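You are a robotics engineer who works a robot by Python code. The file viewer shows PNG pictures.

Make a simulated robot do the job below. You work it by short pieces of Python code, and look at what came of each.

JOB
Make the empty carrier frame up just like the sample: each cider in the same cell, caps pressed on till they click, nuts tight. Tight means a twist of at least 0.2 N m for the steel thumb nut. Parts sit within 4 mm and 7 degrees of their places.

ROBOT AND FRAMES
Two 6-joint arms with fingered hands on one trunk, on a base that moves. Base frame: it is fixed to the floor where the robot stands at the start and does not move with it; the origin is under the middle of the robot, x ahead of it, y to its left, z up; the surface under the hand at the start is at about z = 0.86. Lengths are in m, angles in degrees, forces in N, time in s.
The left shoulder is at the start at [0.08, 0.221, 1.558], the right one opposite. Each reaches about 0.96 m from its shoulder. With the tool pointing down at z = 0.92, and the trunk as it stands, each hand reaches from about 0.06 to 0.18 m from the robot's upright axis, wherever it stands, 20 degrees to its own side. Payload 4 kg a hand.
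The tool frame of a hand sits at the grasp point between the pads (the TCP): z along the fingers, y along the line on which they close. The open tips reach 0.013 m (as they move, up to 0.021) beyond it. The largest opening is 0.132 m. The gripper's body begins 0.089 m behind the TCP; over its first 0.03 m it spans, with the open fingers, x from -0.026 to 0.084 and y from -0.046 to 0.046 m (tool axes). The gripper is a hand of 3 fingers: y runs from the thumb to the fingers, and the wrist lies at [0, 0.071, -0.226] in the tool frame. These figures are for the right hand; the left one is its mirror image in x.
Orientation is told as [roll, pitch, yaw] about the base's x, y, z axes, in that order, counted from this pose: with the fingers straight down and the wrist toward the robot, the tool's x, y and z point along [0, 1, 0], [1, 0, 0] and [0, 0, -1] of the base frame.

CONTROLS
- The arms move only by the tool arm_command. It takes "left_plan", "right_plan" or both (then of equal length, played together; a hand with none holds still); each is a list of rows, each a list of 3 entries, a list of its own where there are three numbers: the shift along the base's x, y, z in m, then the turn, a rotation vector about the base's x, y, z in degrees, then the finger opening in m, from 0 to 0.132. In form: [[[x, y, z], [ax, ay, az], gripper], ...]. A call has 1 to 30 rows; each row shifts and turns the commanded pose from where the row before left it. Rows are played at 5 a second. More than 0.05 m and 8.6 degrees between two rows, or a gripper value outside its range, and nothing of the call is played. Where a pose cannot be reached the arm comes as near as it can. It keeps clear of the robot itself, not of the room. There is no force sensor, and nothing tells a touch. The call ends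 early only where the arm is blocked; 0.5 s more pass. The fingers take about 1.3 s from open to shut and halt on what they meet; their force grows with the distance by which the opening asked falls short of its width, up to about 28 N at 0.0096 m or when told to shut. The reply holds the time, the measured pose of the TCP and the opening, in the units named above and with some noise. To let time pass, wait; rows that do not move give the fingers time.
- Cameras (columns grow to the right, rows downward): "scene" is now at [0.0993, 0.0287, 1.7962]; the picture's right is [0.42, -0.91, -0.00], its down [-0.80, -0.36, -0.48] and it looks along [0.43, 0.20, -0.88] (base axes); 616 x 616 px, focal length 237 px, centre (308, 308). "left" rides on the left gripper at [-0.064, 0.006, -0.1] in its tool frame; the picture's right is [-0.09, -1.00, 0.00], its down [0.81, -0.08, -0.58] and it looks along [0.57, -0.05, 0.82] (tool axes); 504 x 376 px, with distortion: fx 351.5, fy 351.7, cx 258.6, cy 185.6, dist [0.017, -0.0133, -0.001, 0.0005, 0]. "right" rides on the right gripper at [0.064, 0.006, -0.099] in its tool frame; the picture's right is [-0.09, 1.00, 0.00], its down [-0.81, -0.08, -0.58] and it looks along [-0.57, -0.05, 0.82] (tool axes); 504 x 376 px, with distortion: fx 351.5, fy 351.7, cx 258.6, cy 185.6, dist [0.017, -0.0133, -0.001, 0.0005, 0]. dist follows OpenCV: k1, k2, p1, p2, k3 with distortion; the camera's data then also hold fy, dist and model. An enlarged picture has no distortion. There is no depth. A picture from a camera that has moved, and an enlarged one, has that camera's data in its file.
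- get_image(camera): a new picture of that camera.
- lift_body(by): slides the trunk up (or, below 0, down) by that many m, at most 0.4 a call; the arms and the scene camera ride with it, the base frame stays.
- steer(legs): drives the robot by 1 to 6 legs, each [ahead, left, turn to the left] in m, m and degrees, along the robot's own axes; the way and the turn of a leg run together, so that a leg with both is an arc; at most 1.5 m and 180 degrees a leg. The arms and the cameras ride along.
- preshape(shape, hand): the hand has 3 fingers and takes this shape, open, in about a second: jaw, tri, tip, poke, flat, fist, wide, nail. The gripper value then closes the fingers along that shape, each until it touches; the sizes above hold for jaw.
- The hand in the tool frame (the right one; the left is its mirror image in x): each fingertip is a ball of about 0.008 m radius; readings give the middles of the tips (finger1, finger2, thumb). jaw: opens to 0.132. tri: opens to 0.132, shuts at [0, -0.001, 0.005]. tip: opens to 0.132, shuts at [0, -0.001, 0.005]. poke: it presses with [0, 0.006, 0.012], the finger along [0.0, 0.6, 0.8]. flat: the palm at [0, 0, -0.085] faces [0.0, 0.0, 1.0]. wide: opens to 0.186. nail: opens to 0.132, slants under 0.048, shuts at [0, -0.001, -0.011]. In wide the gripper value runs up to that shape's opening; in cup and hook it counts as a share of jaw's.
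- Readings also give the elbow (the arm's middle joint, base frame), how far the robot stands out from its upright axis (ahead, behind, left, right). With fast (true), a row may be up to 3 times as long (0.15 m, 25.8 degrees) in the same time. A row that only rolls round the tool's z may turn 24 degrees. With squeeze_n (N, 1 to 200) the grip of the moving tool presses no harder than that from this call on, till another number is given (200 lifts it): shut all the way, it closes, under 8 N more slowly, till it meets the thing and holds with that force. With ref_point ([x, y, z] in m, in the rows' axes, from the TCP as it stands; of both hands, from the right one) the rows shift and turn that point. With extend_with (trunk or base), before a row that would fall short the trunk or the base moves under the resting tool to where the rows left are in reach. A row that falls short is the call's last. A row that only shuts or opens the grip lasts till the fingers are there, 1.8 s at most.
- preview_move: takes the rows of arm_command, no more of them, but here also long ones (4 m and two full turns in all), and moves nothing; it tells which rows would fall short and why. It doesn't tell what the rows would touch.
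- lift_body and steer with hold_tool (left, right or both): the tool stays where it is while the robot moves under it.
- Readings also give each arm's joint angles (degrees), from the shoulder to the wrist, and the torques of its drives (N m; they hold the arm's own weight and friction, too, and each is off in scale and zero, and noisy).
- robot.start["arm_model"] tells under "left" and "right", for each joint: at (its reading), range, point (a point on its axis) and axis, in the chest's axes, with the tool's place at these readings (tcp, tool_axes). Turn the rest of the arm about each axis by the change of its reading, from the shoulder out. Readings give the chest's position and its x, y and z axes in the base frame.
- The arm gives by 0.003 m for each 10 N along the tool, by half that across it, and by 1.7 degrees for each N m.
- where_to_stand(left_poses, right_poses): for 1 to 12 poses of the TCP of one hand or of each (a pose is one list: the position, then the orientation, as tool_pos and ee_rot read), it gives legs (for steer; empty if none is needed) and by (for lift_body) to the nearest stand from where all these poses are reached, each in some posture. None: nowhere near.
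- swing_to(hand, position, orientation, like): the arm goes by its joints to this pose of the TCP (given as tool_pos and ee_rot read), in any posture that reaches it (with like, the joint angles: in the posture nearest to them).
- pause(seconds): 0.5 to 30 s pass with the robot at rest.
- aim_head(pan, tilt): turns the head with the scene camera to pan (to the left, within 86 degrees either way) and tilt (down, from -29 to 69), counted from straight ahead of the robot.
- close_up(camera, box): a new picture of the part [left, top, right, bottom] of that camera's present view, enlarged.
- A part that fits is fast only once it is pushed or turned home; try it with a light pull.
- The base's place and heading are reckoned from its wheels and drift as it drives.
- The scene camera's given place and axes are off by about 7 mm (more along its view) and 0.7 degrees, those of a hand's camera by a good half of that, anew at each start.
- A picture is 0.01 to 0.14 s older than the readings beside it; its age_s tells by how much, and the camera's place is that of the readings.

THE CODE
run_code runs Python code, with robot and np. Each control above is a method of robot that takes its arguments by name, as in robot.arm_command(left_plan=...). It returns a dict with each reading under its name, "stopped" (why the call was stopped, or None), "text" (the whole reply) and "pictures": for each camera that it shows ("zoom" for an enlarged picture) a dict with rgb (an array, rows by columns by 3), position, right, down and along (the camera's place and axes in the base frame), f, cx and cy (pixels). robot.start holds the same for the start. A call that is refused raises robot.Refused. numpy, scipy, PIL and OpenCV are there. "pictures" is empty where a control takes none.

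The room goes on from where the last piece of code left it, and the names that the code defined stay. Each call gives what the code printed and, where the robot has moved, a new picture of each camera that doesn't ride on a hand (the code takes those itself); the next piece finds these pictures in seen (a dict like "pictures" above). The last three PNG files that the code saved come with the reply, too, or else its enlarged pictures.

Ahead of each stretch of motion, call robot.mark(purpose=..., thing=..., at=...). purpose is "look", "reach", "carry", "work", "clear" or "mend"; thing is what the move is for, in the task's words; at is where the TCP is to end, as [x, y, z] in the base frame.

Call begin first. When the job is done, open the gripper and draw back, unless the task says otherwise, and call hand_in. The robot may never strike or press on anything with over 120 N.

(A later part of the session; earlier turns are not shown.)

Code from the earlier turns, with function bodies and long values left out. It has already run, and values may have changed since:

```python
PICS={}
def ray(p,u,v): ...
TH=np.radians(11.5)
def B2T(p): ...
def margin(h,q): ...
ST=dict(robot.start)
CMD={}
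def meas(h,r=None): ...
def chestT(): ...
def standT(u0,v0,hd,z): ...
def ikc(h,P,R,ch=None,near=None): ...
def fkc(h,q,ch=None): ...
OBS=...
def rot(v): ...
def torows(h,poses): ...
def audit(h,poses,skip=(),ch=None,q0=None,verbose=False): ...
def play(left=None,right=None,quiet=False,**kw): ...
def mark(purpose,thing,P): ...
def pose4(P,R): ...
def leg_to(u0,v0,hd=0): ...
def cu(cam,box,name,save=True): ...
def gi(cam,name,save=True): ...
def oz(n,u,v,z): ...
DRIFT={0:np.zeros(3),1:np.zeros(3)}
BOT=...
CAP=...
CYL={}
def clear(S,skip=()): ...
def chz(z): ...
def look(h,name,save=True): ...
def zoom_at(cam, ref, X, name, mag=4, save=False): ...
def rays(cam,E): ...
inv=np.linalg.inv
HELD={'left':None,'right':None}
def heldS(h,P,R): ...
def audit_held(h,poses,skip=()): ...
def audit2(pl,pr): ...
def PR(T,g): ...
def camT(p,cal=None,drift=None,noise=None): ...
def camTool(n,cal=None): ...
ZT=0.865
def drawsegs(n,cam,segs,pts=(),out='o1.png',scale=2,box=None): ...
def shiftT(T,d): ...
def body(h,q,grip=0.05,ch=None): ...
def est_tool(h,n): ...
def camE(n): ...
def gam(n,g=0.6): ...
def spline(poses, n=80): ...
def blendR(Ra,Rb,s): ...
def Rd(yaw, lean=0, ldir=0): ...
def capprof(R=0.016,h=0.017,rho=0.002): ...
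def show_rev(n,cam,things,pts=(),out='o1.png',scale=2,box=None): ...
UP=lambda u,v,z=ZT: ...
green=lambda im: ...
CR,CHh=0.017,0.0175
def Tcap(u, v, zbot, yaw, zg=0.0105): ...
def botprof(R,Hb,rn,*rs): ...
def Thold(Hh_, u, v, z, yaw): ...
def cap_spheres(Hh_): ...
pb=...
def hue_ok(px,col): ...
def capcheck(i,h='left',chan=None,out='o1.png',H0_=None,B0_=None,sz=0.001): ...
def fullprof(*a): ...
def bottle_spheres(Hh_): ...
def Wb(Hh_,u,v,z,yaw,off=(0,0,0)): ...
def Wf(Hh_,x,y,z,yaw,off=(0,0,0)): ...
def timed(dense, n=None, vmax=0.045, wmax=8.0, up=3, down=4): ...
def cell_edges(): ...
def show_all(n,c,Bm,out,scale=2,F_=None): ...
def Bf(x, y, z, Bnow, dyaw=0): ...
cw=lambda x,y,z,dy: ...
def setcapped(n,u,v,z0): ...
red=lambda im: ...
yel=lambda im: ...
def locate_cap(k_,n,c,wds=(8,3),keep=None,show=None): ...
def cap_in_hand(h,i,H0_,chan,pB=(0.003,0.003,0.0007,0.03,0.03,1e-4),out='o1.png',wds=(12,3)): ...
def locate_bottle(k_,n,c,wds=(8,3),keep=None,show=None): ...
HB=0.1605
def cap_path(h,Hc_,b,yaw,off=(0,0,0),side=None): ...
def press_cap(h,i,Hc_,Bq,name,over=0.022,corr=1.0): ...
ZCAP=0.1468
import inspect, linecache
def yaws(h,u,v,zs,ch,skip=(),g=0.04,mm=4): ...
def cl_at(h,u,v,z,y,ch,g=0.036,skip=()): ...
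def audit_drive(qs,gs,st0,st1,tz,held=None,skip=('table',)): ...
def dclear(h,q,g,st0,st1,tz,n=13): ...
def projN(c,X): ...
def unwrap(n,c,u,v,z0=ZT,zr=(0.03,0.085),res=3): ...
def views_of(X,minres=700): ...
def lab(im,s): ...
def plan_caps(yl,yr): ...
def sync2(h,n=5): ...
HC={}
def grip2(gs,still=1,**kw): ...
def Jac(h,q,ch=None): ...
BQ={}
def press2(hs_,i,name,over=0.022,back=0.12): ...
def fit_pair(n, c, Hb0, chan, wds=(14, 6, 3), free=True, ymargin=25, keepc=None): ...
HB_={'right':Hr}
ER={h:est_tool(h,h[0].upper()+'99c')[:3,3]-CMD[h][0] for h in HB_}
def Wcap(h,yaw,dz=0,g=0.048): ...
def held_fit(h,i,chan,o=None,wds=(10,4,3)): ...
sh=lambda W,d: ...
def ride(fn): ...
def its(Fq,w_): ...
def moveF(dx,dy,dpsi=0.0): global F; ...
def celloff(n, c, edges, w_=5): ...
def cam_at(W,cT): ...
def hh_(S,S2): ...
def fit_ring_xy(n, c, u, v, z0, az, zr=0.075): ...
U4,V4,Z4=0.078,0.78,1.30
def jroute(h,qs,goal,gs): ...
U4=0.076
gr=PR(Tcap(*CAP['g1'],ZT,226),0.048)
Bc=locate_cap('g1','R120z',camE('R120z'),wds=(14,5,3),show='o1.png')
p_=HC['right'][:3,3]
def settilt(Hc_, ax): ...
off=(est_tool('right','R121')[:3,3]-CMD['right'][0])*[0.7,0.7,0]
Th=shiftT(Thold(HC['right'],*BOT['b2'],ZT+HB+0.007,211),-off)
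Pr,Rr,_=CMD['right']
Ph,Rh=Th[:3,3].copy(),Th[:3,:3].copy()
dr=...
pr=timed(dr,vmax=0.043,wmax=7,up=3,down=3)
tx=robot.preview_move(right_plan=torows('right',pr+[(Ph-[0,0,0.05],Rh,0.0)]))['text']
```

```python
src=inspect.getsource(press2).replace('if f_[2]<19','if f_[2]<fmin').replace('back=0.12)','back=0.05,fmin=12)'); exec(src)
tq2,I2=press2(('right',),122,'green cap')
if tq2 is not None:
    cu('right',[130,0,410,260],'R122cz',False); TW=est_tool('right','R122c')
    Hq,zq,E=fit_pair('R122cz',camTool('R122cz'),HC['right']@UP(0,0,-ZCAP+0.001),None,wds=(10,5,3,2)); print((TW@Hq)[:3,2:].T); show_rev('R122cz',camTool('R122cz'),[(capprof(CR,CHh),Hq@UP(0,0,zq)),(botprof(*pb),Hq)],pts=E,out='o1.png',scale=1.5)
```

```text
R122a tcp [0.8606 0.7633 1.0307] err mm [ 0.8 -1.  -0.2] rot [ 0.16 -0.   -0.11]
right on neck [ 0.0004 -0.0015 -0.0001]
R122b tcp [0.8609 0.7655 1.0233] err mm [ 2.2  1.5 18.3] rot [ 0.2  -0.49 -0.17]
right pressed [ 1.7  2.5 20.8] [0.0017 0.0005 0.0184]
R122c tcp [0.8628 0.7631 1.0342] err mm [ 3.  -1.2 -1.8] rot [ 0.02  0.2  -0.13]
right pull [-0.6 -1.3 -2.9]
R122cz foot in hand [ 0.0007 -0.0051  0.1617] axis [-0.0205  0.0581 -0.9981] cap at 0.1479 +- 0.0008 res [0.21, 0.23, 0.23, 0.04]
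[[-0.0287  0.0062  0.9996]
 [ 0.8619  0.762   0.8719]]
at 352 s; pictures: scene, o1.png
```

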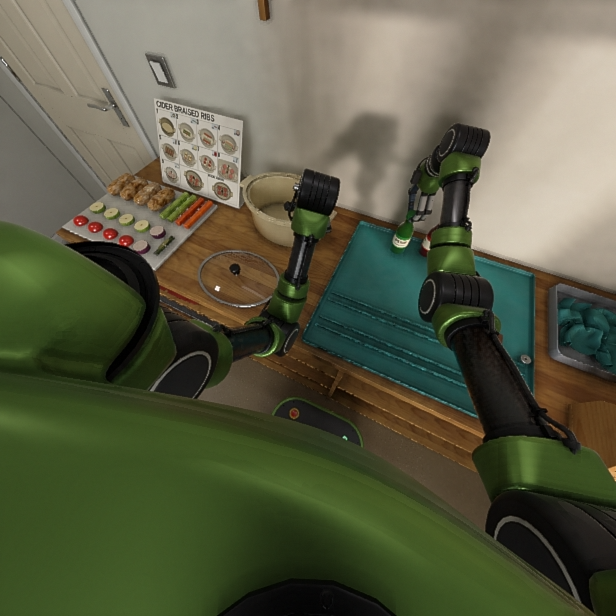

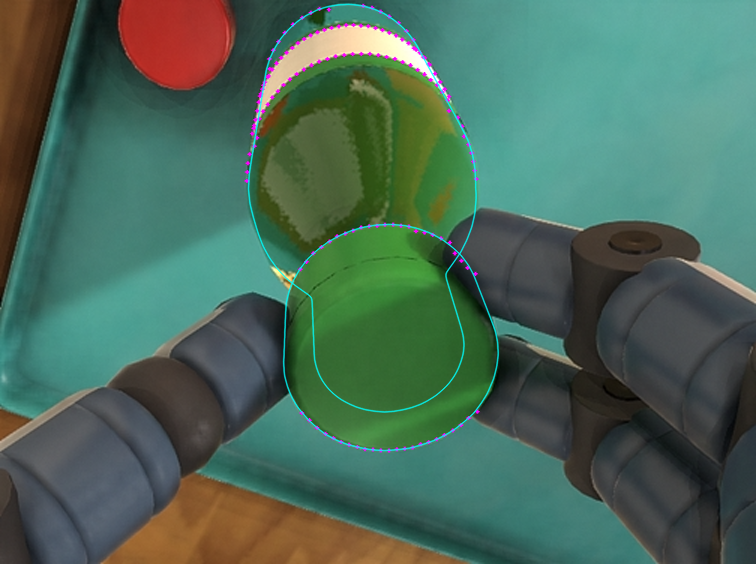

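```python
HB_['right']=Hq; HELD['right']=bottle_spheres(Hq); CYL.pop('b2'); CYL.pop('b2n'); ER['right']=TW[:3,3]-CMD['right'][0]
cu('right',[150,0,290,104],'R122r',False); locate_cap('r2','R122r',camE('R122r'),wds=(20,8,3),show='o1.png')
cE=camE('R122c'); segs=[((0.975,0.6,0.86),(0.975,1.0,0.86)),((0.95,0.6,0.873),(0.95,0.9,0.873))]
drawsegs(gam('R122c',0.8),cE,segs,out='o2.png',scale=2);
gi('scene','S123',False); zoom_at('scene','S123',[0.94,0.84,0.87],'S123a',mag=8); drawsegs('S123a',camT('S123a'),segs,out='o3.png',scale=1.5);
```

```text
shift [-0.  -0.1 -0. ] tilt [-0. -0.] sd [0.1 0.1 0.2] [0.01 0.01] prof mm [16.9 17.5] res [0.15]
r2 [0.9172 0.7666]
at 352 s; pictures: o1.png, o2.png, o3.png
```

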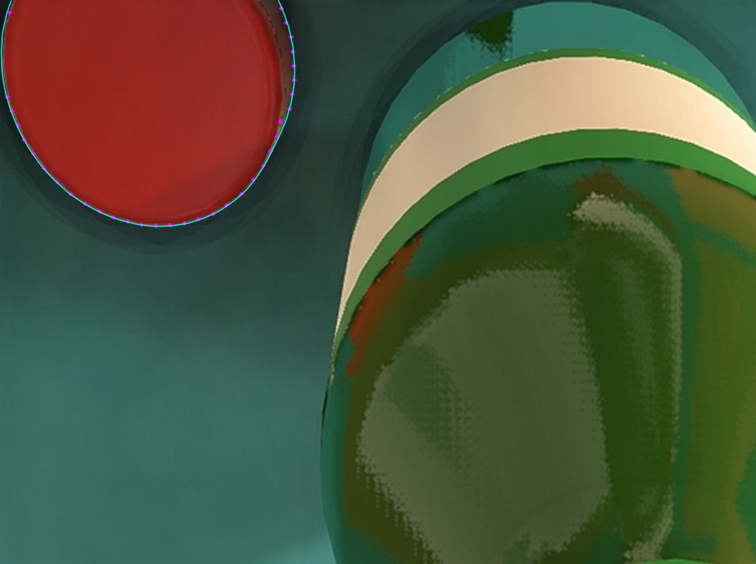

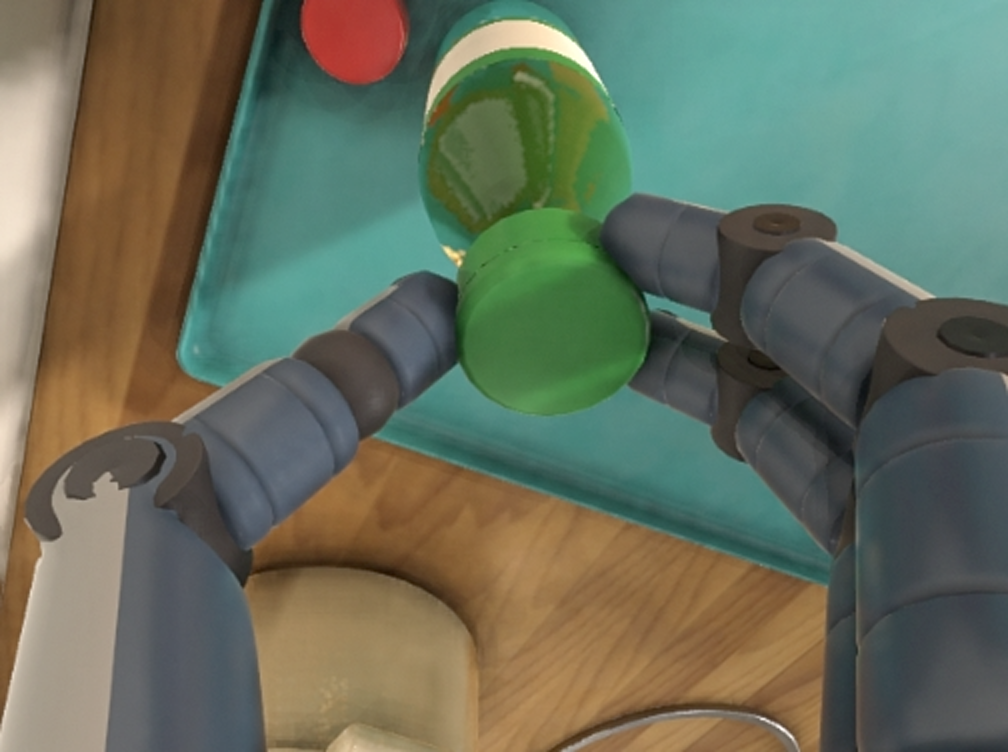

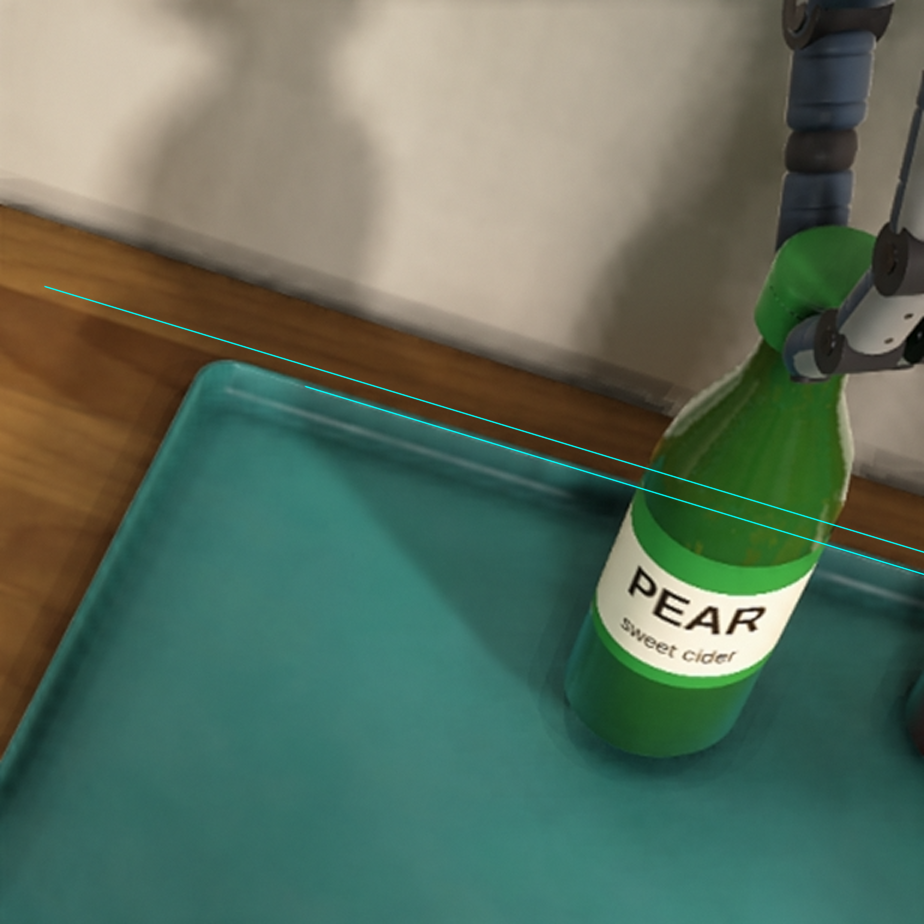

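```python
def onz(c,p,z): d=rays(c,np.array([p],float))[0]; return c['position']+d*(z-c['position'][2])/d[2]
cS=camT('S123a')
print('wall R',[oz_ for oz_ in (np.round(oz('R122c',p,0.86),4) for p in((44,2),(12,225)))] if False else '')
```

```text
wall R 
at 352 s; pictures: none, as the robot has not moved
```

```python
def onz(p,u,v,z): o,d=ray(p,u,v); return o+d*(z-o[2])/d[2]
print('wall',[np.round(onz(cE,*p,0.86),4) for p in((44,2),(12,225))],[np.round(onz(cS,x/1.5,y/1.5,0.86),4) for x,y in((0,205),(660,408))])
for zr in(0.870,0.875): print('rim',zr,[np.round(onz(cE,*p,zr),4) for p in((131,1),(90,170))],[np.round(onz(cS,x/1.5,y/1.5,zr),4) for x,y in((305,386),(630,484))])
OBS['wall']=([1.0,-1,0],[1.2,3,2.5]); OBS['rim']=([0.943,0.3,0.86],[0.952,0.95,0.875])
for v0 in(0.52,0.56):
  for tz in(1.22,1.26,1.30):
    for ln in(0,2,4):
        ch=standT(0.078,v0,0,tz); o=[]
        for y in range(180,250,10):
            R=Rd(y,ln,0); q=ikc('left',[*CAP['r2'],0.88],R,ch)
            if q is not None and margin('left',q)>5: o.append((y,int(q[3]),clear(body('left',q,0.044,ch),('r2','table'))[:2]))
        print(v0,tz,ln,o)
```

```text
wall [array([1.0039, 0.8031, 0.86  ]), array([1.0086, 1.0305, 0.86  ])] [array([1.0078, 1.0287, 0.86  ]), array([1.0046, 0.7886, 0.86  ])]
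rim 0.87 [array([0.9481, 0.7743, 0.87  ]), array([0.948 , 0.9223, 0.87  ])] [array([0.9534, 0.9002, 0.87  ]), array([0.9537, 0.789 , 0.87  ])]
rim 0.875 [array([0.9471, 0.773 , 0.875 ]), array([0.9469, 0.9183, 0.875 ])] [array([0.9476, 0.8995, 0.875 ]), array([0.9479, 0.7891, 0.875 ])]
0.52 1.22 0 [(200, 36, (-0.008, 'rim')), (210, 32, (-0.008, 'rim')), (220, 24, (-0.007, 'rim'))]
0.52 1.22 2 [(200, 41, (-0.007, 'rim')), (210, 38, (-0.007, 'rim')), (220, 33, (-0.007, 'rim')), (230, 22, (-0.003, 'rim'))]
0.52 1.22 4 [(200, 46, (-0.006, 'rim')), (210, 43, (-0.006, 'rim')), (220, 38, (-0.006, 'rim')), (230, 31, (-0.003, 'rim')), (240, 15, (0.001, 'rim'))]
0.52 1.26 0 [(200, 30, (-0.008, 'rim')), (210, 24, (-0.008, 'rim'))]
0.52 1.26 2 [(200, 36, (-0.007, 'rim')), (210, 32, (-0.007, 'rim')), (220, 24, (-0.007, 'rim'))]
0.52 1.26 4 [(200, 41, (-0.006, 'rim')), (210, 37, (-0.006, 'rim')), (220, 32, (-0.006, 'rim')), (230, 22, (-0.003, 'rim'))]
0.52 1.3 0 []
0.52 1.3 2 [(200, 27, (-0.007, 'rim')), (210, 19, (-0.007, 'rim'))]
0.52 1.3 4 [(200, 33, (-0.006, 'rim')), (210, 29, (-0.006, 'rim')), (220, 19, (-0.006, 'rim'))]
0.56 1.22 0 [(190, 38, (-0.008, 'rim')), (200, 36, (-0.008, 'rim')), (210, 31, (-0.008, 'rim')), (220, 21, (-0.007, 'rim'))]
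0.56 1.22 2 [(190, 43, (-0.007, 'rim')), (200, 41, (-0.007, 'rim')), (210, 37, (-0.007, 'rim')), (220, 31, (-0.007, 'rim')), (230, 16, (-0.003, 'rim'))]
0.56 1.22 4 [(190, 47, (-0.006, 'rim')), (200, 45, (-0.006, 'rim')), (210, 42, (-0.006, 'rim')), (220, 37, (-0.006, 'rim')), (230, 29, (-0.003, 'rim'))]
0.56 1.26 0 [(190, 33, (-0.008, 'rim')), (200, 29, (-0.008, 'rim')), (210, 21, (-0.008, 'rim'))]
0.56 1.26 2 [(190, 38, (-0.007, 'rim')), (200, 35, (-0.007, 'rim')), (210, 30, (-0.007, 'rim')), (220, 21, (-0.007, 'rim'))]
0.56 1.26 4 [(190, 42, (-0.006, 'rim')), (200, 40, (-0.006, 'rim')), (210, 36, (-0.006, 'rim')), (220, 30, (-0.006, 'rim')), (230, 14, (-0.003, 'rim'))]
0.56 1.3 0 [(190, 20, (-0.008, 'rim'))]
0.56 1.3 2 [(190, 30, (-0.007, 'rim')), (200, 26, (-0.007, 'rim'))]
0.56 1.3 4 [(190, 36, (-0.006, 'rim')), (200, 33, (-0.006, 'rim')), (210, 27, (-0.006, 'rim'))]
at 352 s; pictures: none, as the robot has not moved
```

```python
def TcapL(u,v,zbot,yaw,lean,zg=0.011):
    R=Rd(yaw)@rot([0,lean,0])@rot([-1.5,0,0]); return pose4(np.array([u,v,zbot+zg])-R@np.array([0,0.001,0.0045]),R)
print(TcapL(0,0,0,245,8)[:3,2])
for v0 in(0.48,0.50,0.53):
  for tz in(1.18,1.21,1.24):
    ch=standT(0.077,v0,0,tz); o=[]
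    for y in(240,245,250):
        for ln in(7,9):
            T_=TcapL(*CAP['r2'],ZT,y,ln); q=ikc('left',T_[:3,3],T_[:3,:3],ch)
            o.append((y,ln,None) if q is None else (y,ln,int(q[3]),clear(body('left',q,0.044,ch),('r2','table'))[0]))
    print(v0,tz,o)
U5,V5,Z5=0.077,0.51,1.21; ch5=standT(U5,V5,0,Z5)
for y in(188,192,196):
    o=[]
    for z_ in(0.125,0.147,0.18):
        T_=TcapL(*BOT['b3'],ZT+z_,y,8); q=ikc('left',T_[:3,3],T_[:3,:3],ch5); o.append(None if q is None else (np.round(q).tolist(),round(margin('left',q))))
    print('b3',y,o)
HR=HB_['right']
for u,v in((0.82,0.44),(0.84,0.42),(0.80,0.45)):
    W=Wb(HR,u,v,0.897,212); q=ikc('right',W[0],W[1],ch5); print(u,v,np.round(q),round(margin('right',q)),clear(body('right',q,0.03,ch5)))
```

```text
[ 0.115  -0.0825 -0.9899]
0.48 1.18 [(240, 7, 31, 0.0), (240, 9, 37, 0.0), (245, 7, 28, 0.003), (245, 9, 34, 0.003), (250, 7, 22, 0.005), (250, 9, 31, 0.005)]
0.48 1.21 [(240, 7, 28, 0.0), (240, 9, 34, 0.0), (245, 7, 23, 0.003), (245, 9, 31, 0.003), (250, 7, None), (250, 9, 27, 0.005)]
0.48 1.24 [(240, 7, 20, 0.0), (240, 9, 29, 0.0), (245, 7, None), (245, 9, 25, 0.003), (250, 7, None), (250, 9, 19, 0.005)]
0.5 1.18 [(240, 7, 32, 0.0), (240, 9, 37, 0.0), (245, 7, 28, 0.003), (245, 9, 35, 0.003), (250, 7, 23, 0.005), (250, 9, 31, 0.005)]
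0.5 1.21 [(240, 7, 28, 0.0), (240, 9, 34, 0.0), (245, 7, 23, 0.003), (245, 9, 31, 0.003), (250, 7, None), (250, 9, 27, 0.005)]
0.5 1.24 [(240, 7, 21, 0.0), (240, 9, 30, 0.0), (245, 7, None), (245, 9, 26, 0.003), (250, 7, None), (250, 9, 20, 0.005)]
0.53 1.18 [(240, 7, 32, 0.0), (240, 9, 37, 0.0), (245, 7, 28, 0.003), (245, 9, 34, 0.003), (250, 7, 21, 0.005), (250, 9, 31, 0.005)]
0.53 1.21 [(240, 7, 28, 0.0), (240, 9, 34, 0.0), (245, 7, 22, 0.003), (245, 9, 31, 0.003), (250, 7, None), (250, 9, 27, 0.005)]
0.53 1.24 [(240, 7, 20, 0.0), (240, 9, 30, 0.0), (245, 7, None), (245, 9, 26, 0.003), (250, 7, None), (250, 9, 18, 0.005)]
b3 188 [([-4.0, 67.0, 0.0, 52.0, -1.0, -79.0, -166.0], 6), ([-4.0, 69.0, 0.0, 52.0, -1.0, -81.0, -166.0], 6), ([-4.0, 72.0, 0.0, 50.0, -1.0, -83.0, -166.0], 6)]
b3 192 [([-4.0, 67.0, 0.0, 53.0, -4.0, -80.0, -162.0], 10), ([-4.0, 69.0, 0.0, 52.0, -4.0, -82.0, -162.0], 10), ([-4.0, 72.0, 0.0, 51.0, -4.0, -84.0, -162.0], 10)]
b3 196 [([-5.0, 66.0, 0.0, 53.0, -7.0, -81.0, -158.0], 14), ([-5.0, 69.0, 0.0, 53.0, -7.0, -82.0, -158.0], 14), ([-5.0, 72.0, 0.0, 51.0, -7.0, -84.0, -158.0], 14)]
0.82 0.44 [-11.  65.   0.  67.  14. -97. 165.] 7 (0.056, 'sampleH', 6)
0.84 0.42 [ -9.  68.   0.  61.  15. -94. 163.] 9 (0.048, 'sampleH', 6)
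0.8 0.45 [ -12.   63.    0.   73.   13. -100.  167.] 5 (0.061, 'sampleH', 6)
at 352 s; pictures: none, as the robot has not moved
```

```python
U5,V5,Z5=0.077,0.52,1.19; ch5=standT(U5,V5,0,Z5); c0,_=chestT(); dS=ch5[0]-c0; print(dS)
Tp=TcapL(*CAP['r2'],ZT,248,8.5); gL=(Tp[:3,3]+[-0.03,0.005,0.075]-dS,Tp[:3,:3],0.044); gR=sh(Wb(HR,0.825,0.455,0.897,214),-dS)
Pl,Rl,_=CMD['left']; Pr,Rr,_=CMD['right']
pl=timed(spline([(Pl,Rl,0.046),((Pl+gL[0])/2+[0,0,0.008],blendR(Rl,gL[1],0.5),0.045),gL]),vmax=0.04,up=2,down=2)
pr=timed(spline([(Pr,Rr,0.0),(Pr+[-0.012,-0.005,0.035],Rr,0.0),gR]),n=len(pl),up=2,down=2)
ql=audit('left',pl); qr=audit('right',pr,skip=('table',)); audit_held('right',pr,skip=('table',)); audit2(pl,pr); print(gL[0],gR[0])
audit_drive({'left':ql,'right':qr},{'left':0.044,'right':0.03},(U4,V4),(U5,V5),c0[2],skip=())
for h,q in(('left',ql),('right',qr)):
    S=body(h,q,0.044,ch5); print(h,clear(S),clear(heldS(h,*fkc(h,q,ch5)[:2]),('table',)) if HELD[h] is not None else '')
```

```text
[ 0.0019 -0.2614 -0.1095]
left 7 rows; joint margin (np.float64(18.5), 3) max dq 15.6 clear ((0.04, 'pot', 25), 0) q end [  -2.   64.    0.   52.  -33.  -93. -116.]
right 7 rows; joint margin (np.float64(6.2), 1) max dq 4.3 clear ((0.027, 'shelf', 18), 6) q end [-11.  68.   0.  64.  15. -98. 164.]
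right held clear ((0.018, 'r2', 1), 0) [0.018, 0.033, 0.055, 0.051, 0.048, 0.052, 0.053]
hand to hand [0.178 0.169 0.162 0.158 0.152 0.16  0.167]
[0.8851 1.0343 1.0649] [0.8281 0.7167 1.1682]
left drive clear ((0.051, 'pot', 25), np.float64(0.0))
right drive clear ((-0.003, 'brk', 19), np.float64(0.79))
left (0.031, 'b3', 27) 
right (0.05, 'brk', 18) (0.025, 'nut1', 5)
at 352 s; pictures: none, as the robot has not moved
```

```python
gR=sh(Wb(HR,0.812,0.455,0.90,214),-dS*[1,1,0])
pl=timed(spline([(Pl,Rl,0.046),((Pl+gL[0])/2+[0,0,0.008],blendR(Rl,gL[1],0.5),0.045),gL]),vmax=0.033,up=2,down=3)
pr=timed(spline([(Pr,Rr,0.0),(Pr+[-0.015,-0.006,0.016],Rr,0.0),gR]),n=len(pl),up=2,down=3)
ql=audit('left',pl); qr=audit('right',pr,skip=('table',)); audit_held('right',pr,skip=('table',)); audit2(pl,pr)
audit_drive({'left':ql,'right':qr},{'left':0.044,'right':0.03},(U4,V4),(U5,V5),c0[2],skip=('table',))
q=ikc('right',gR[0]+dS*[1,1,0],gR[1],ch5); print(np.round(q),margin('right',q),clear(body('right',q,0.03,ch5)))
mark('reach','red cap',Tp[:3,3]); r=play(left=pl,right=pr); assert not r['stopped']
ql,qr=[np.array(ST[h+'_joint angles']) for h in('left','right')]; audit_drive({'left':ql,'right':qr},{'left':0.044,'right':0.03},(U4,V4),(U5,V5),c0[2],skip=('table',))
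look('right','R124',True); print(leg_to(U5,V5))
```

```text
left 9 rows; joint margin (np.float64(18.5), 4) max dq 11.9 clear ((0.039, 'pot', 25), 1) q end [  -2.   64.    0.   52.  -33.  -93. -116.]
right 9 rows; joint margin (np.float64(6.3), 2) max dq 3.6 clear ((0.078, 'b3n', 24), 0) q end [-11.  55.   0.  71.  14. -92. 163.]
right held clear ((0.016, 'r2', 1), 0) [0.016, 0.022, 0.032, 0.043, 0.054, 0.052, 0.05, 0.05, 0.05]
hand to hand [0.18  0.172 0.164 0.161 0.159 0.165 0.173 0.181 0.186]
left drive clear ((0.051, 'pot', 25), np.float64(0.0))
right drive clear ((0.019, 'nut1', 50), np.float64(0.75))
[ -11.   67.    0.   68.   15. -100.  165.] 7.382299747350544 (0.055, 'brk', 18)
left P [0.8853 1.0336 1.0633] rpy [   8.3   -1.9 -112.4] err mm [ 0.2 -0.7 -1.6] rot [-0.3  0.3 -0.2] grip 0.0438 q [-1.4, 63.8, 0.0, 53.8, -32.3, -93.7, -117.2] tq [-0.25, 19.41, 0.25, 6.94, -0.5, 0.19, 0.12]
right P [0.8165 0.7141 1.0603] rpy [  -1.1   -3.5 -146.1] err mm [ 1.3 -2.6 -1.4] rot [-0.2  0.1 -0.1] grip 0.0265 q [-10.8, 54.9, 0.0, 72.6, 14.1, -93.2, 162.8] tq [-3.11, 18.02, -0.15, 8.85, -0.02, 0.66, -0.1]
left drive clear ((0.053, 'pot', 26), np.float64(0.0))
right drive clear ((0.02, 'nut1', 50), np.float64(0.71))
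R124 tcp [0.8167 0.7151 1.0616] err mm [ 1.6 -1.6 -0.1] rot [-0.15  0.17 -0.17]
[0.002201303346423879, -0.26111168596664386, -0.3000000000000007]
at 355 s; pictures: scene, R124.png
```

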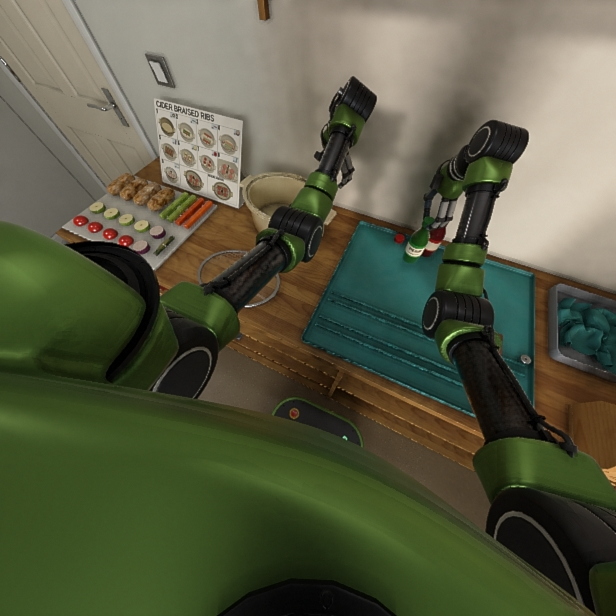

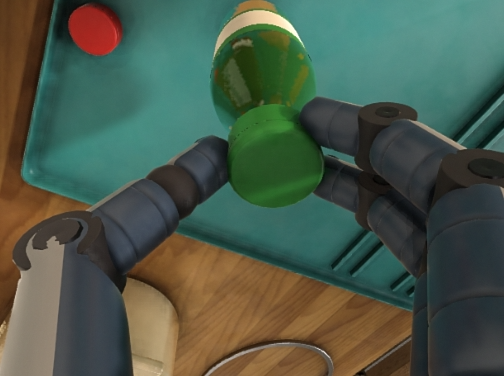

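```python
r=ride(lambda:robot.steer(legs=[leg_to(U5,V5)])); x,y,a=ST['robot x, y, heading']; print(B2T([x,y,0])[:2],a-np.degrees(TH),r['clock']); assert not r['stopped']
STAND=5; DRIFT[5]=np.zeros(3); ql=np.array(ST['left_joint angles']); c0,_=chestT()
print(clear(body('left',ql,0.044,chz(Z5))), clear(body('right',ikc('right',*CMD['right'][:2],chz(Z5)),0.03,chz(Z5))))
cmR=list(CMD['right']); r=ride(lambda:robot.lift_body(by=Z5-c0[2],hold_tool='right')); CMD['right']=cmR; print(meas('right')[0]-cmR[0], r['clock'])
gi('scene','S125',False); look('left','L125',True); look('right','R125',False)
for h in('left','right'): CMD[h][0]=est_tool(h,h[0].upper()+'125')[:3,3].copy()
```

```text
left meas-cmd [ 1.5  0.3 -2.2] 0.0438
right meas-cmd [ 0.8 -1.5 -0.4] 0.0265
None [0.0811 0.5083 1.2995]
[0.075  0.5144] 0.1999999999999993 356.5
(0.025, 'b3', 27) (0.058, 'sampleH', 6)
left meas-cmd [ 0.9 -0.6 -2.7] 0.0438
right meas-cmd [ -0.7  -2.1 108.1] 0.0265
None [0.0827 0.5145 1.1915]
[0.0009 0.0029 0.0003] 359.1
L125 tcp [0.8912 0.7657 0.9539] err mm [ 0.3  0.2 -2.5] rot [-0.37  0.19 -0.27]
R125 tcp [0.8189 0.4463 1.0617] err mm [1.2 3.1 0.7] rot [-0.28  0.29 -0.13]
at 359 s; pictures: scene, L125.png
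```

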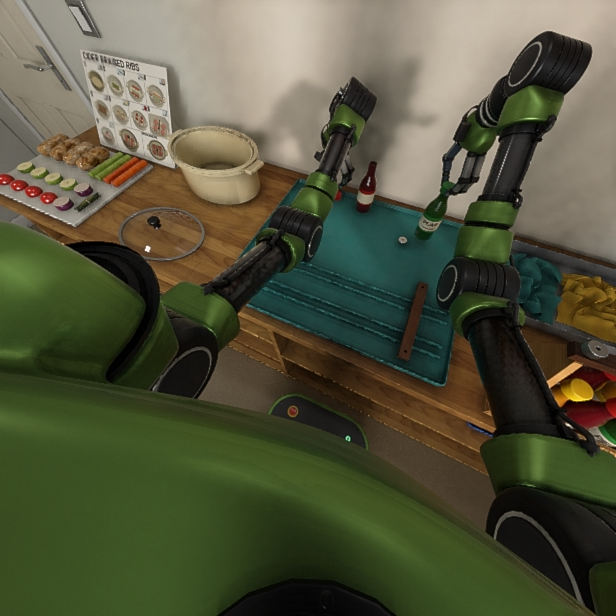

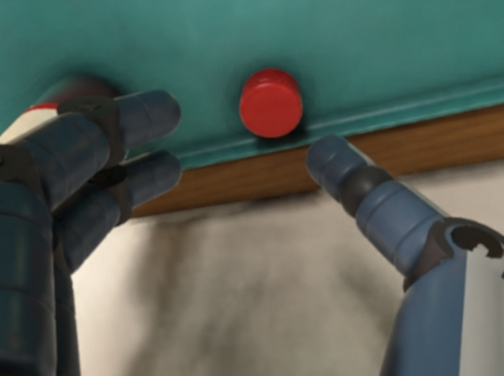

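```python
cu('left',[200,50,360,170],'L125c',False); cE=camE('L125c'); im=PICS['L125c']['rgb'].astype(float); m=(im[...,0]>1.8*im[...,1])&(im[...,0]>90); m[300:]=0; ys_,xs_=np.nonzero(m); X=onz(cE,xs_.mean(),ys_.mean(),ZT+0.009); CAP['r2']=(X[0],X[1]); print(X)
locate_cap('r2','L125c',cE,wds=(10,4,3))
segs=[((u,0.74,z_),(u,0.83,z_)) for u,z_ in((0.940,0.865),(0.9445,0.875),(0.948,0.875))]; drawsegs(gam('L125c',0.8),cE,segs,out='o1.png',scale=2)
zoom_at('scene','S125',[*BOT['b3'],0.94],'S125a',mag=7); BOT['b3']=(BOT['b3'][0]+CAP['r2'][0]-0.9172,BOT['b3'][1]+CAP['r2'][1]-0.7666); locate_bottle('b3','S125a',camT('S125a'),wds=(12,5,3),show='o2.png')
```

```text
[0.9184 0.7657 0.874 ]
shift [ 0. -0. -0.] tilt [-0.  0.] sd [0.1 0.1 0.2] [0.01 0.01] prof mm [16.9 17.5] res [0.2]
r2 [0.9189 0.7657]
shift [ 0.1  0.1 -0.1] tilt [ 0. -0.] sd [0.3 0.1 0.2] [0.01 0.01] offs [] res [0.7, 0.19, 0.22]
b3 [0.8986 0.6577]
at 359 s; pictures: o1.png, o2.png
```

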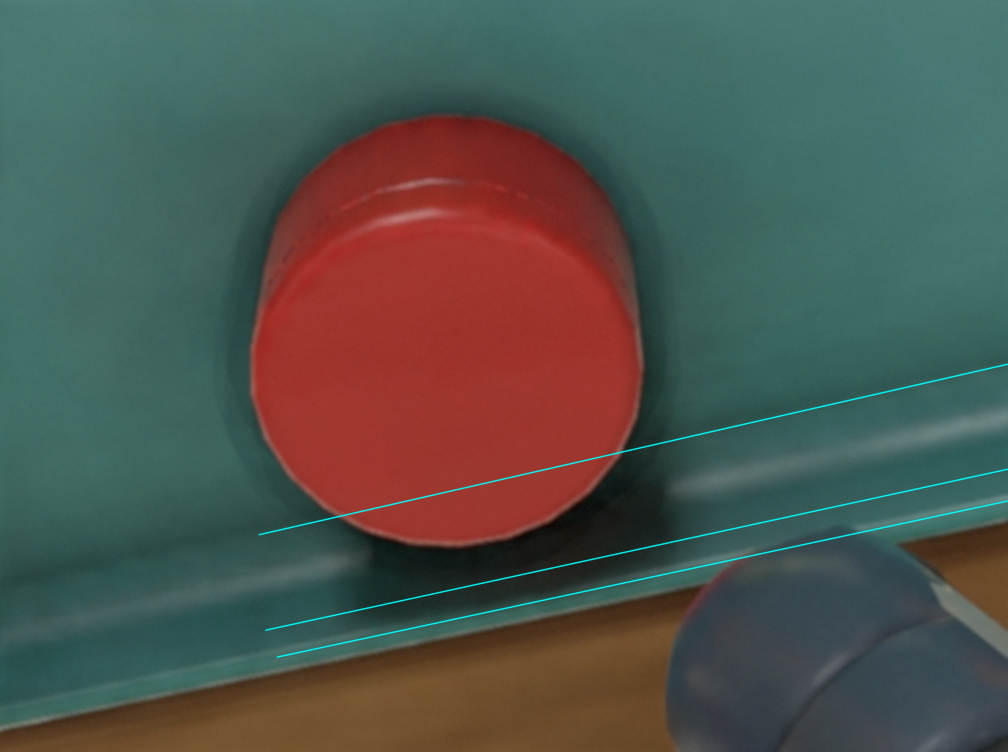

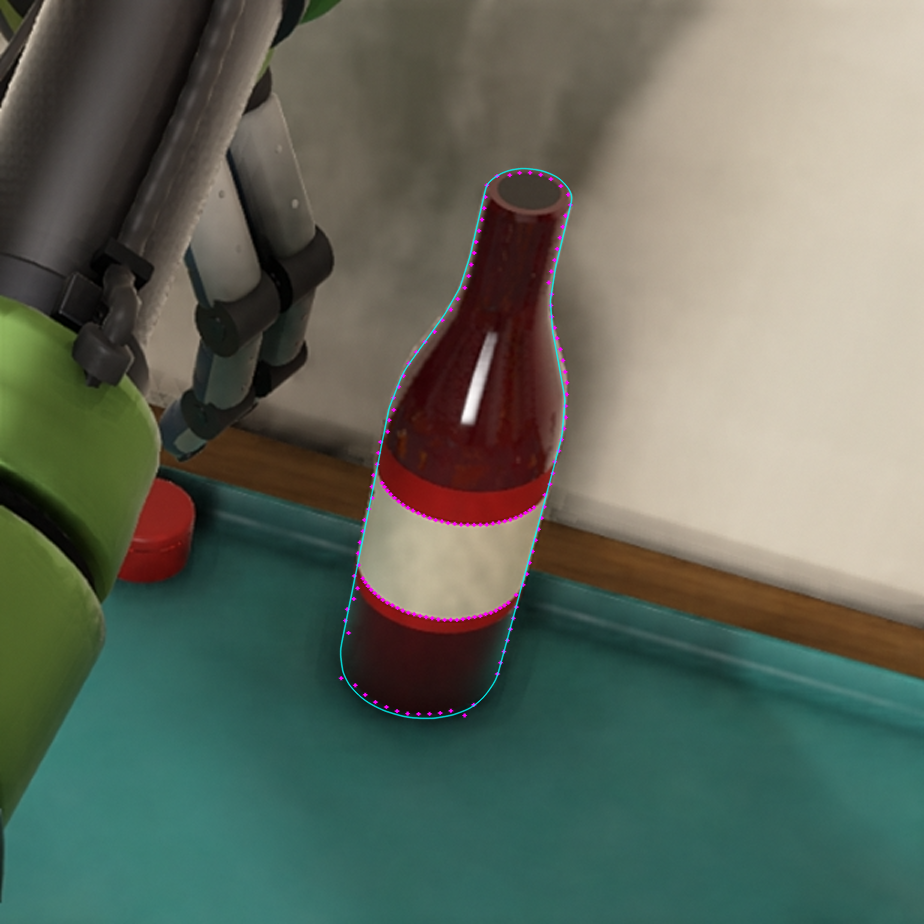

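```python
OBS['rim']=([0.946,0.3,0.86],[0.952,0.95,0.875])
for y,ln in((248,8.5),(245,7.5),(243,7),(241,6)):
    T_=TcapL(*CAP['r2'],ZT,y,ln); q=ikc('left',T_[:3,3],T_[:3,:3]); print(y,ln,None if q is None else (int(q[3]),clear(body('left',q,0.044),('r2','table')),clear(body('left',q,0.044),('r2','table','rim'))))
gl=PR(TcapL(*CAP['r2'],ZT,244,7.5),0.044); Pl,Rl,_=CMD['left']
pl=timed(spline([(Pl,Rl,0.044),(gl[0]+[-0.002,0,0.03],gl[1],0.044),gl]),vmax=0.025,up=2,down=3); audit('left',pl,skip=('r2','table'))
tx=robot.preview_move(left_plan=torows('left',pl))['text']; print(tx[:100]); assert tx.startswith('every row')
r=play(left=pl); look('left','L126',False); cu('left',[140,0,375,220],'L126z',False)
Bc=locate_cap('r2','L126z',camE('L126z'),wds=(14,5,3),show='o1.png'); HC['left']=inv(est_tool('left','L126'))@Bc; print('cap in hand',HC['left'][:3,3],'mid',(HC['left']@[0,0,0.0105,1])[:3])
```

```text
248 8.5 (30, (0.006, 'rim', 26), (0.025, 'b3', 30))
245 7.5 (29, (0.004, 'rim', 26), (0.025, 'b3', 30))
243 7 (29, (0.003, 'rim', 26), (0.025, 'b3', 30))
241 6 (26, (0.002, 'rim', 26), (0.025, 'b3', 30))
left 6 rows; joint margin (np.float64(24.7), 0) max dq 7.5 clear ((0.004, 'rim', 26), 5) q end [  -1.   69.    0.   30.  -33.  -76. -111.]
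every row is in reach
left fingertips at the last pose, as now bent (base frame): [[0.729, 0.906, 0.
left P [0.9172 0.7654 0.8808] rpy [   7.6   -1.8 -116.4] err mm [-1.7 -1.6  0.4] rot [-0.3  0.1 -0.2] grip 0.0438 q [-1.2, 66.5, 0.0, 35.6, -31.7, -79.2, -112.5] tq [-0.13, 20.09, 0.42, 7.09, -0.39, 0.07, 0.0]
L126 tcp [0.917  0.7654 0.8824] err mm [-1.9 -1.6  2. ] rot [-0.34 -0.01 -0.15]
shift [-0.   0.   0.1] tilt [-0. -0.] sd [0.2 0.1 0.2] [0.01 0.01] prof mm [17.1 17.5] res [0.17]
r2 [0.9181 0.7653]
cap in hand [-0.0012 -0.0009  0.0164] mid [ 0.0002 -0.0006  0.006 ]
at 361 s; pictures: scene, o1.png
```

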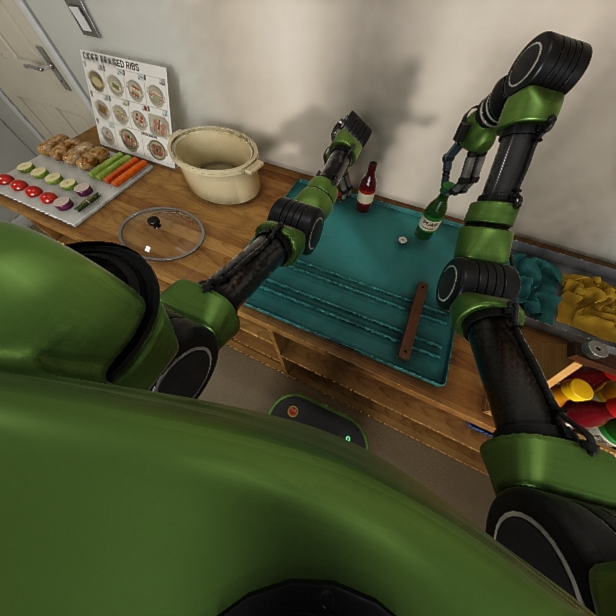

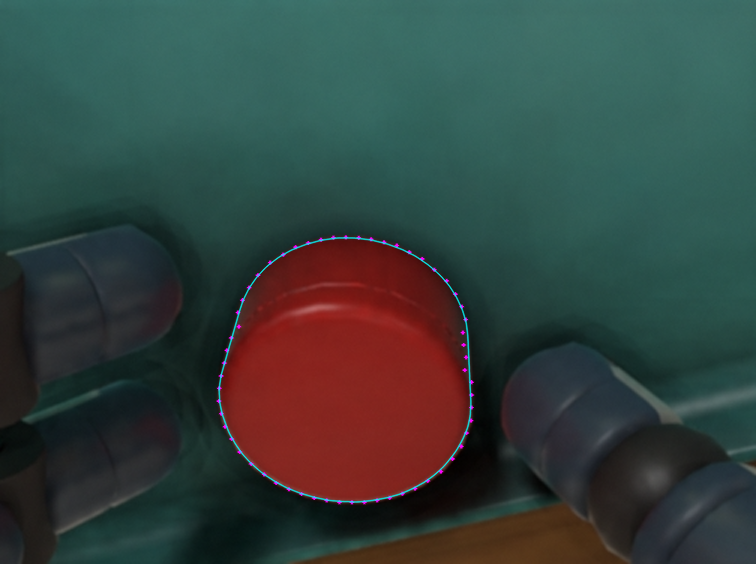

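```python
Pl,Rl,_=CMD['left']; Pn=Pl+[0,0,-0.0014]
r=play(left=[(Pn,Rl,0.044),(Pn,Rl,0.0),(Pn,Rl,0.0)],squeeze_n=20); print(ST['left_fingertips'])
HC['left']=cap_in_hand('left',127,shiftT(HC['left'],[-0.0005,0.0025,-0.0014]),red,out='o1.png'); print((est_tool('left','L127')@HC['left'])[:3,2:].T)
```

```text
left P [0.9162 0.7649 0.8781] rpy [   7.5   -1.9 -116.4] err mm [-2.7 -2.1 -0.9] rot [-0.4  0.2 -0.2] grip 0.0275 q [-1.2, 66.3, 0.0, 35.7, -31.7, -79.2, -112.6] tq [0.21, 19.72, 0.08, 7.17, -0.5, 0.1, 0.01]
[[-0.012, 0.0201, 0.0046], [0.012, 0.0206, 0.0047], [0.0006, -0.0203, 0.0027]]
L127 tcp [0.9172 0.7649 0.8793] err mm [-1.7 -2.1  0.2] rot [-0.35  0.1  -0.19]
shift [-0.  -0.   0.2] tilt [-0.49 -0.79] sd [0.2 0.1 0.3] [0.59 0.45] prof mm [17.  17.5] res [0.16]
cap in hand [-0.0005  0.0007  0.0129] [ 0.096   0.0363 -0.9947]
[[-0.0331  0.0124  0.9994]
 [ 0.9173  0.7633  0.8659]]
at 363 s; pictures: scene, o1.png
```

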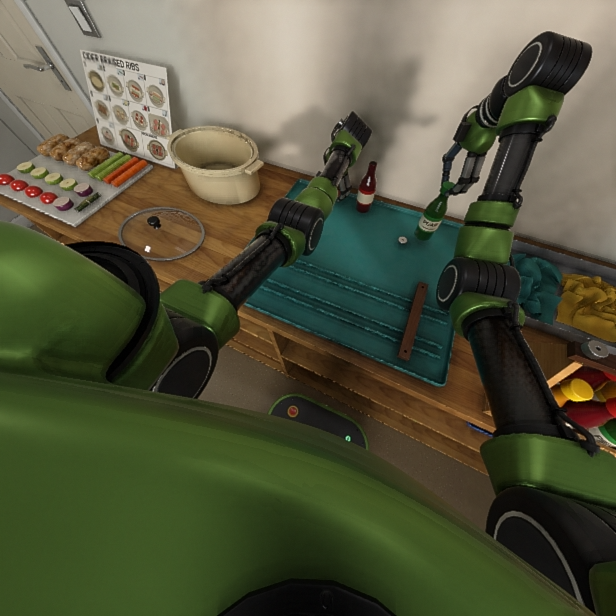

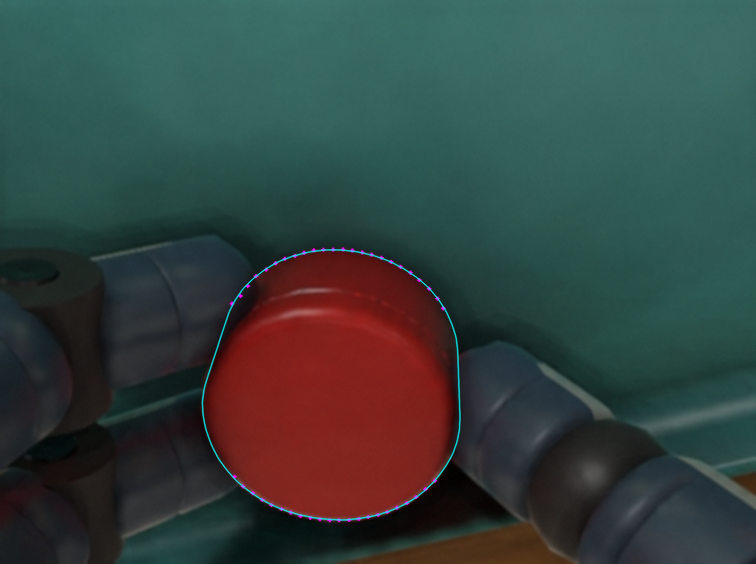

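```python
HC['left']=settilt(HC['left'],[0.113,0.032,-0.993]); HELD['left']=cap_spheres(HC['left']); CYL.pop('r2')
off=(est_tool('left','L127')[:3,3]-CMD['left'][0])*[0.7,0.7,0]
Th=shiftT(Thold(HC['left'],*BOT['b3'],ZT+HB+0.007,192),-off); Pl,Rl,_=CMD['left']; Ph,Rh=Th[:3,3].copy(),Th[:3,:3].copy()
dl=spline([(Pl,Rl,0.0),(Pl+[-0.004,0,0.025],Rl,0.0),(np.array([0.903,0.757,0.985]),blendR(Rl,Rh,0.45),0.0),(np.array([0.90,0.715,1.055]),blendR(Rl,Rh,0.9),0.0),(Ph+[0,0.007,0.009],Rh,0.0),(Ph,Rh,0.0)],160)
pl=timed(dl,vmax=0.035,wmax=7,up=3,down=3); audit('left',pl,skip=('table','rim')); audit_held('left',pl,skip=('table','rim')); audit2(pl,[tuple(CMD['right'])]); print([clear(body('left',ikc('left',p[0],p[1]),0.03),('table','rim'))[:2] for p in pl])
tx=robot.preview_move(left_plan=torows('left',pl+[(Ph-[0,0,0.05],Rh,0.0)]))['text']; print(tx[:100]); assert tx.startswith('every row')
mark('carry','red cap',Ph-[0,0,0.02]); r=play(left=pl); look('left','L128',False); look('right','R128',False)
HC['left'],BQ['left']=capcheck(128,'left',chan=None,H0_=HC['left'],B0_=UP(*BOT['b3']))
TW=est_tool('left','L128'); zoom_at('right','R128',[*BOT['b3'],1.02],'R128z',mag=5); show_rev('R128z',camE('R128z'),[(capprof(CR,CHh),TW@HC['left']),(botprof(*pb),BQ['left'])],out='o2.png',scale=1.8)
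gi('scene','S128',False); zoom_at('scene','S128',[*BOT['b3'],1.02],'S128z',mag=10); show_rev('S128z',camT('S128z'),[(capprof(CR,CHh),TW@HC['left']),(botprof(*pb),BQ['left'])],out='o3.png',scale=1.4)
```

```text
left 13 rows; joint margin (np.float64(10.0), 11) max dq 7.9 clear ((0.013, 'b3n', 25), 12) q end [  -5.   74.    0.   49.   -6.  -84. -162.]
left held clear ((0.013, 'b3n', 0), 12) [0.064, 0.064, 0.063, 0.061, 0.056, 0.053, 0.055, 0.049, 0.043, 0.03, 0.023, 0.02, 0.013]
hand to hand [0.184 0.18  0.18  0.182 0.185 0.189 0.193 0.194 0.193 0.179 0.158 0.145 0.139]
[(0.029, 'b3'), (0.028, 'b3'), (0.029, 'b3'), (0.03, 'b3'), (0.035, 'b3'), (0.041, 'b3'), (0.044, 'b3n'), (0.04, 'b3n'), (0.038, 'b3n'), (0.03, 'b3n'), (0.026, 'b3n'), (0.022, 'b3n'), (0.015, 'b3n')]
every row is in reach
left fingertips at the last pose, as now bent (base frame): [[0.728, 0.827, 0.
left P [0.8994 0.6593 1.046 ] rpy [   6.6   -2.2 -168.4] err mm [-1.7 -0.9  0.7] rot [-0.2  0.3 -0.3] grip 0.0269 q [-5.4, 73.0, 0.0, 50.8, -5.6, -85.6, -161.9] tq [0.09, 20.63, -0.09, 6.15, 0.0, 0.32, 0.0]
L128 tcp [0.8999 0.6601 1.0463] err mm [-1.2 -0.1  1.1] rot [-0.17  0.35 -0.19]
R128 tcp [0.8191 0.446  1.0614] err mm [ 0.3 -0.2 -0.1] rot [-0.27  0.28 -0.13]
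shift [ 0.1 -0.1 -0.1] tilt [-0.03 -0.17] sd [0.2 0.2 0.4] [0.78 0.68] prof mm [17.  17.5] res [0.39]
shift [0.3 0.6 2.4] tilt [ 0.05 -0.03] sd [0.2 0.2 0.9] [0.13 0.11] offs [] res [0.75, 0.29, 0.25]
cap in hand [-0.0002  0.0004  0.0135] bottle [0.9008 0.6589 0.8649] cap on bottle [-0.0017 -0.0006  0.1679] tilt [0.3 0.4]
at 367 s; pictures: scene, o1.png, o2.png, o3.png
```

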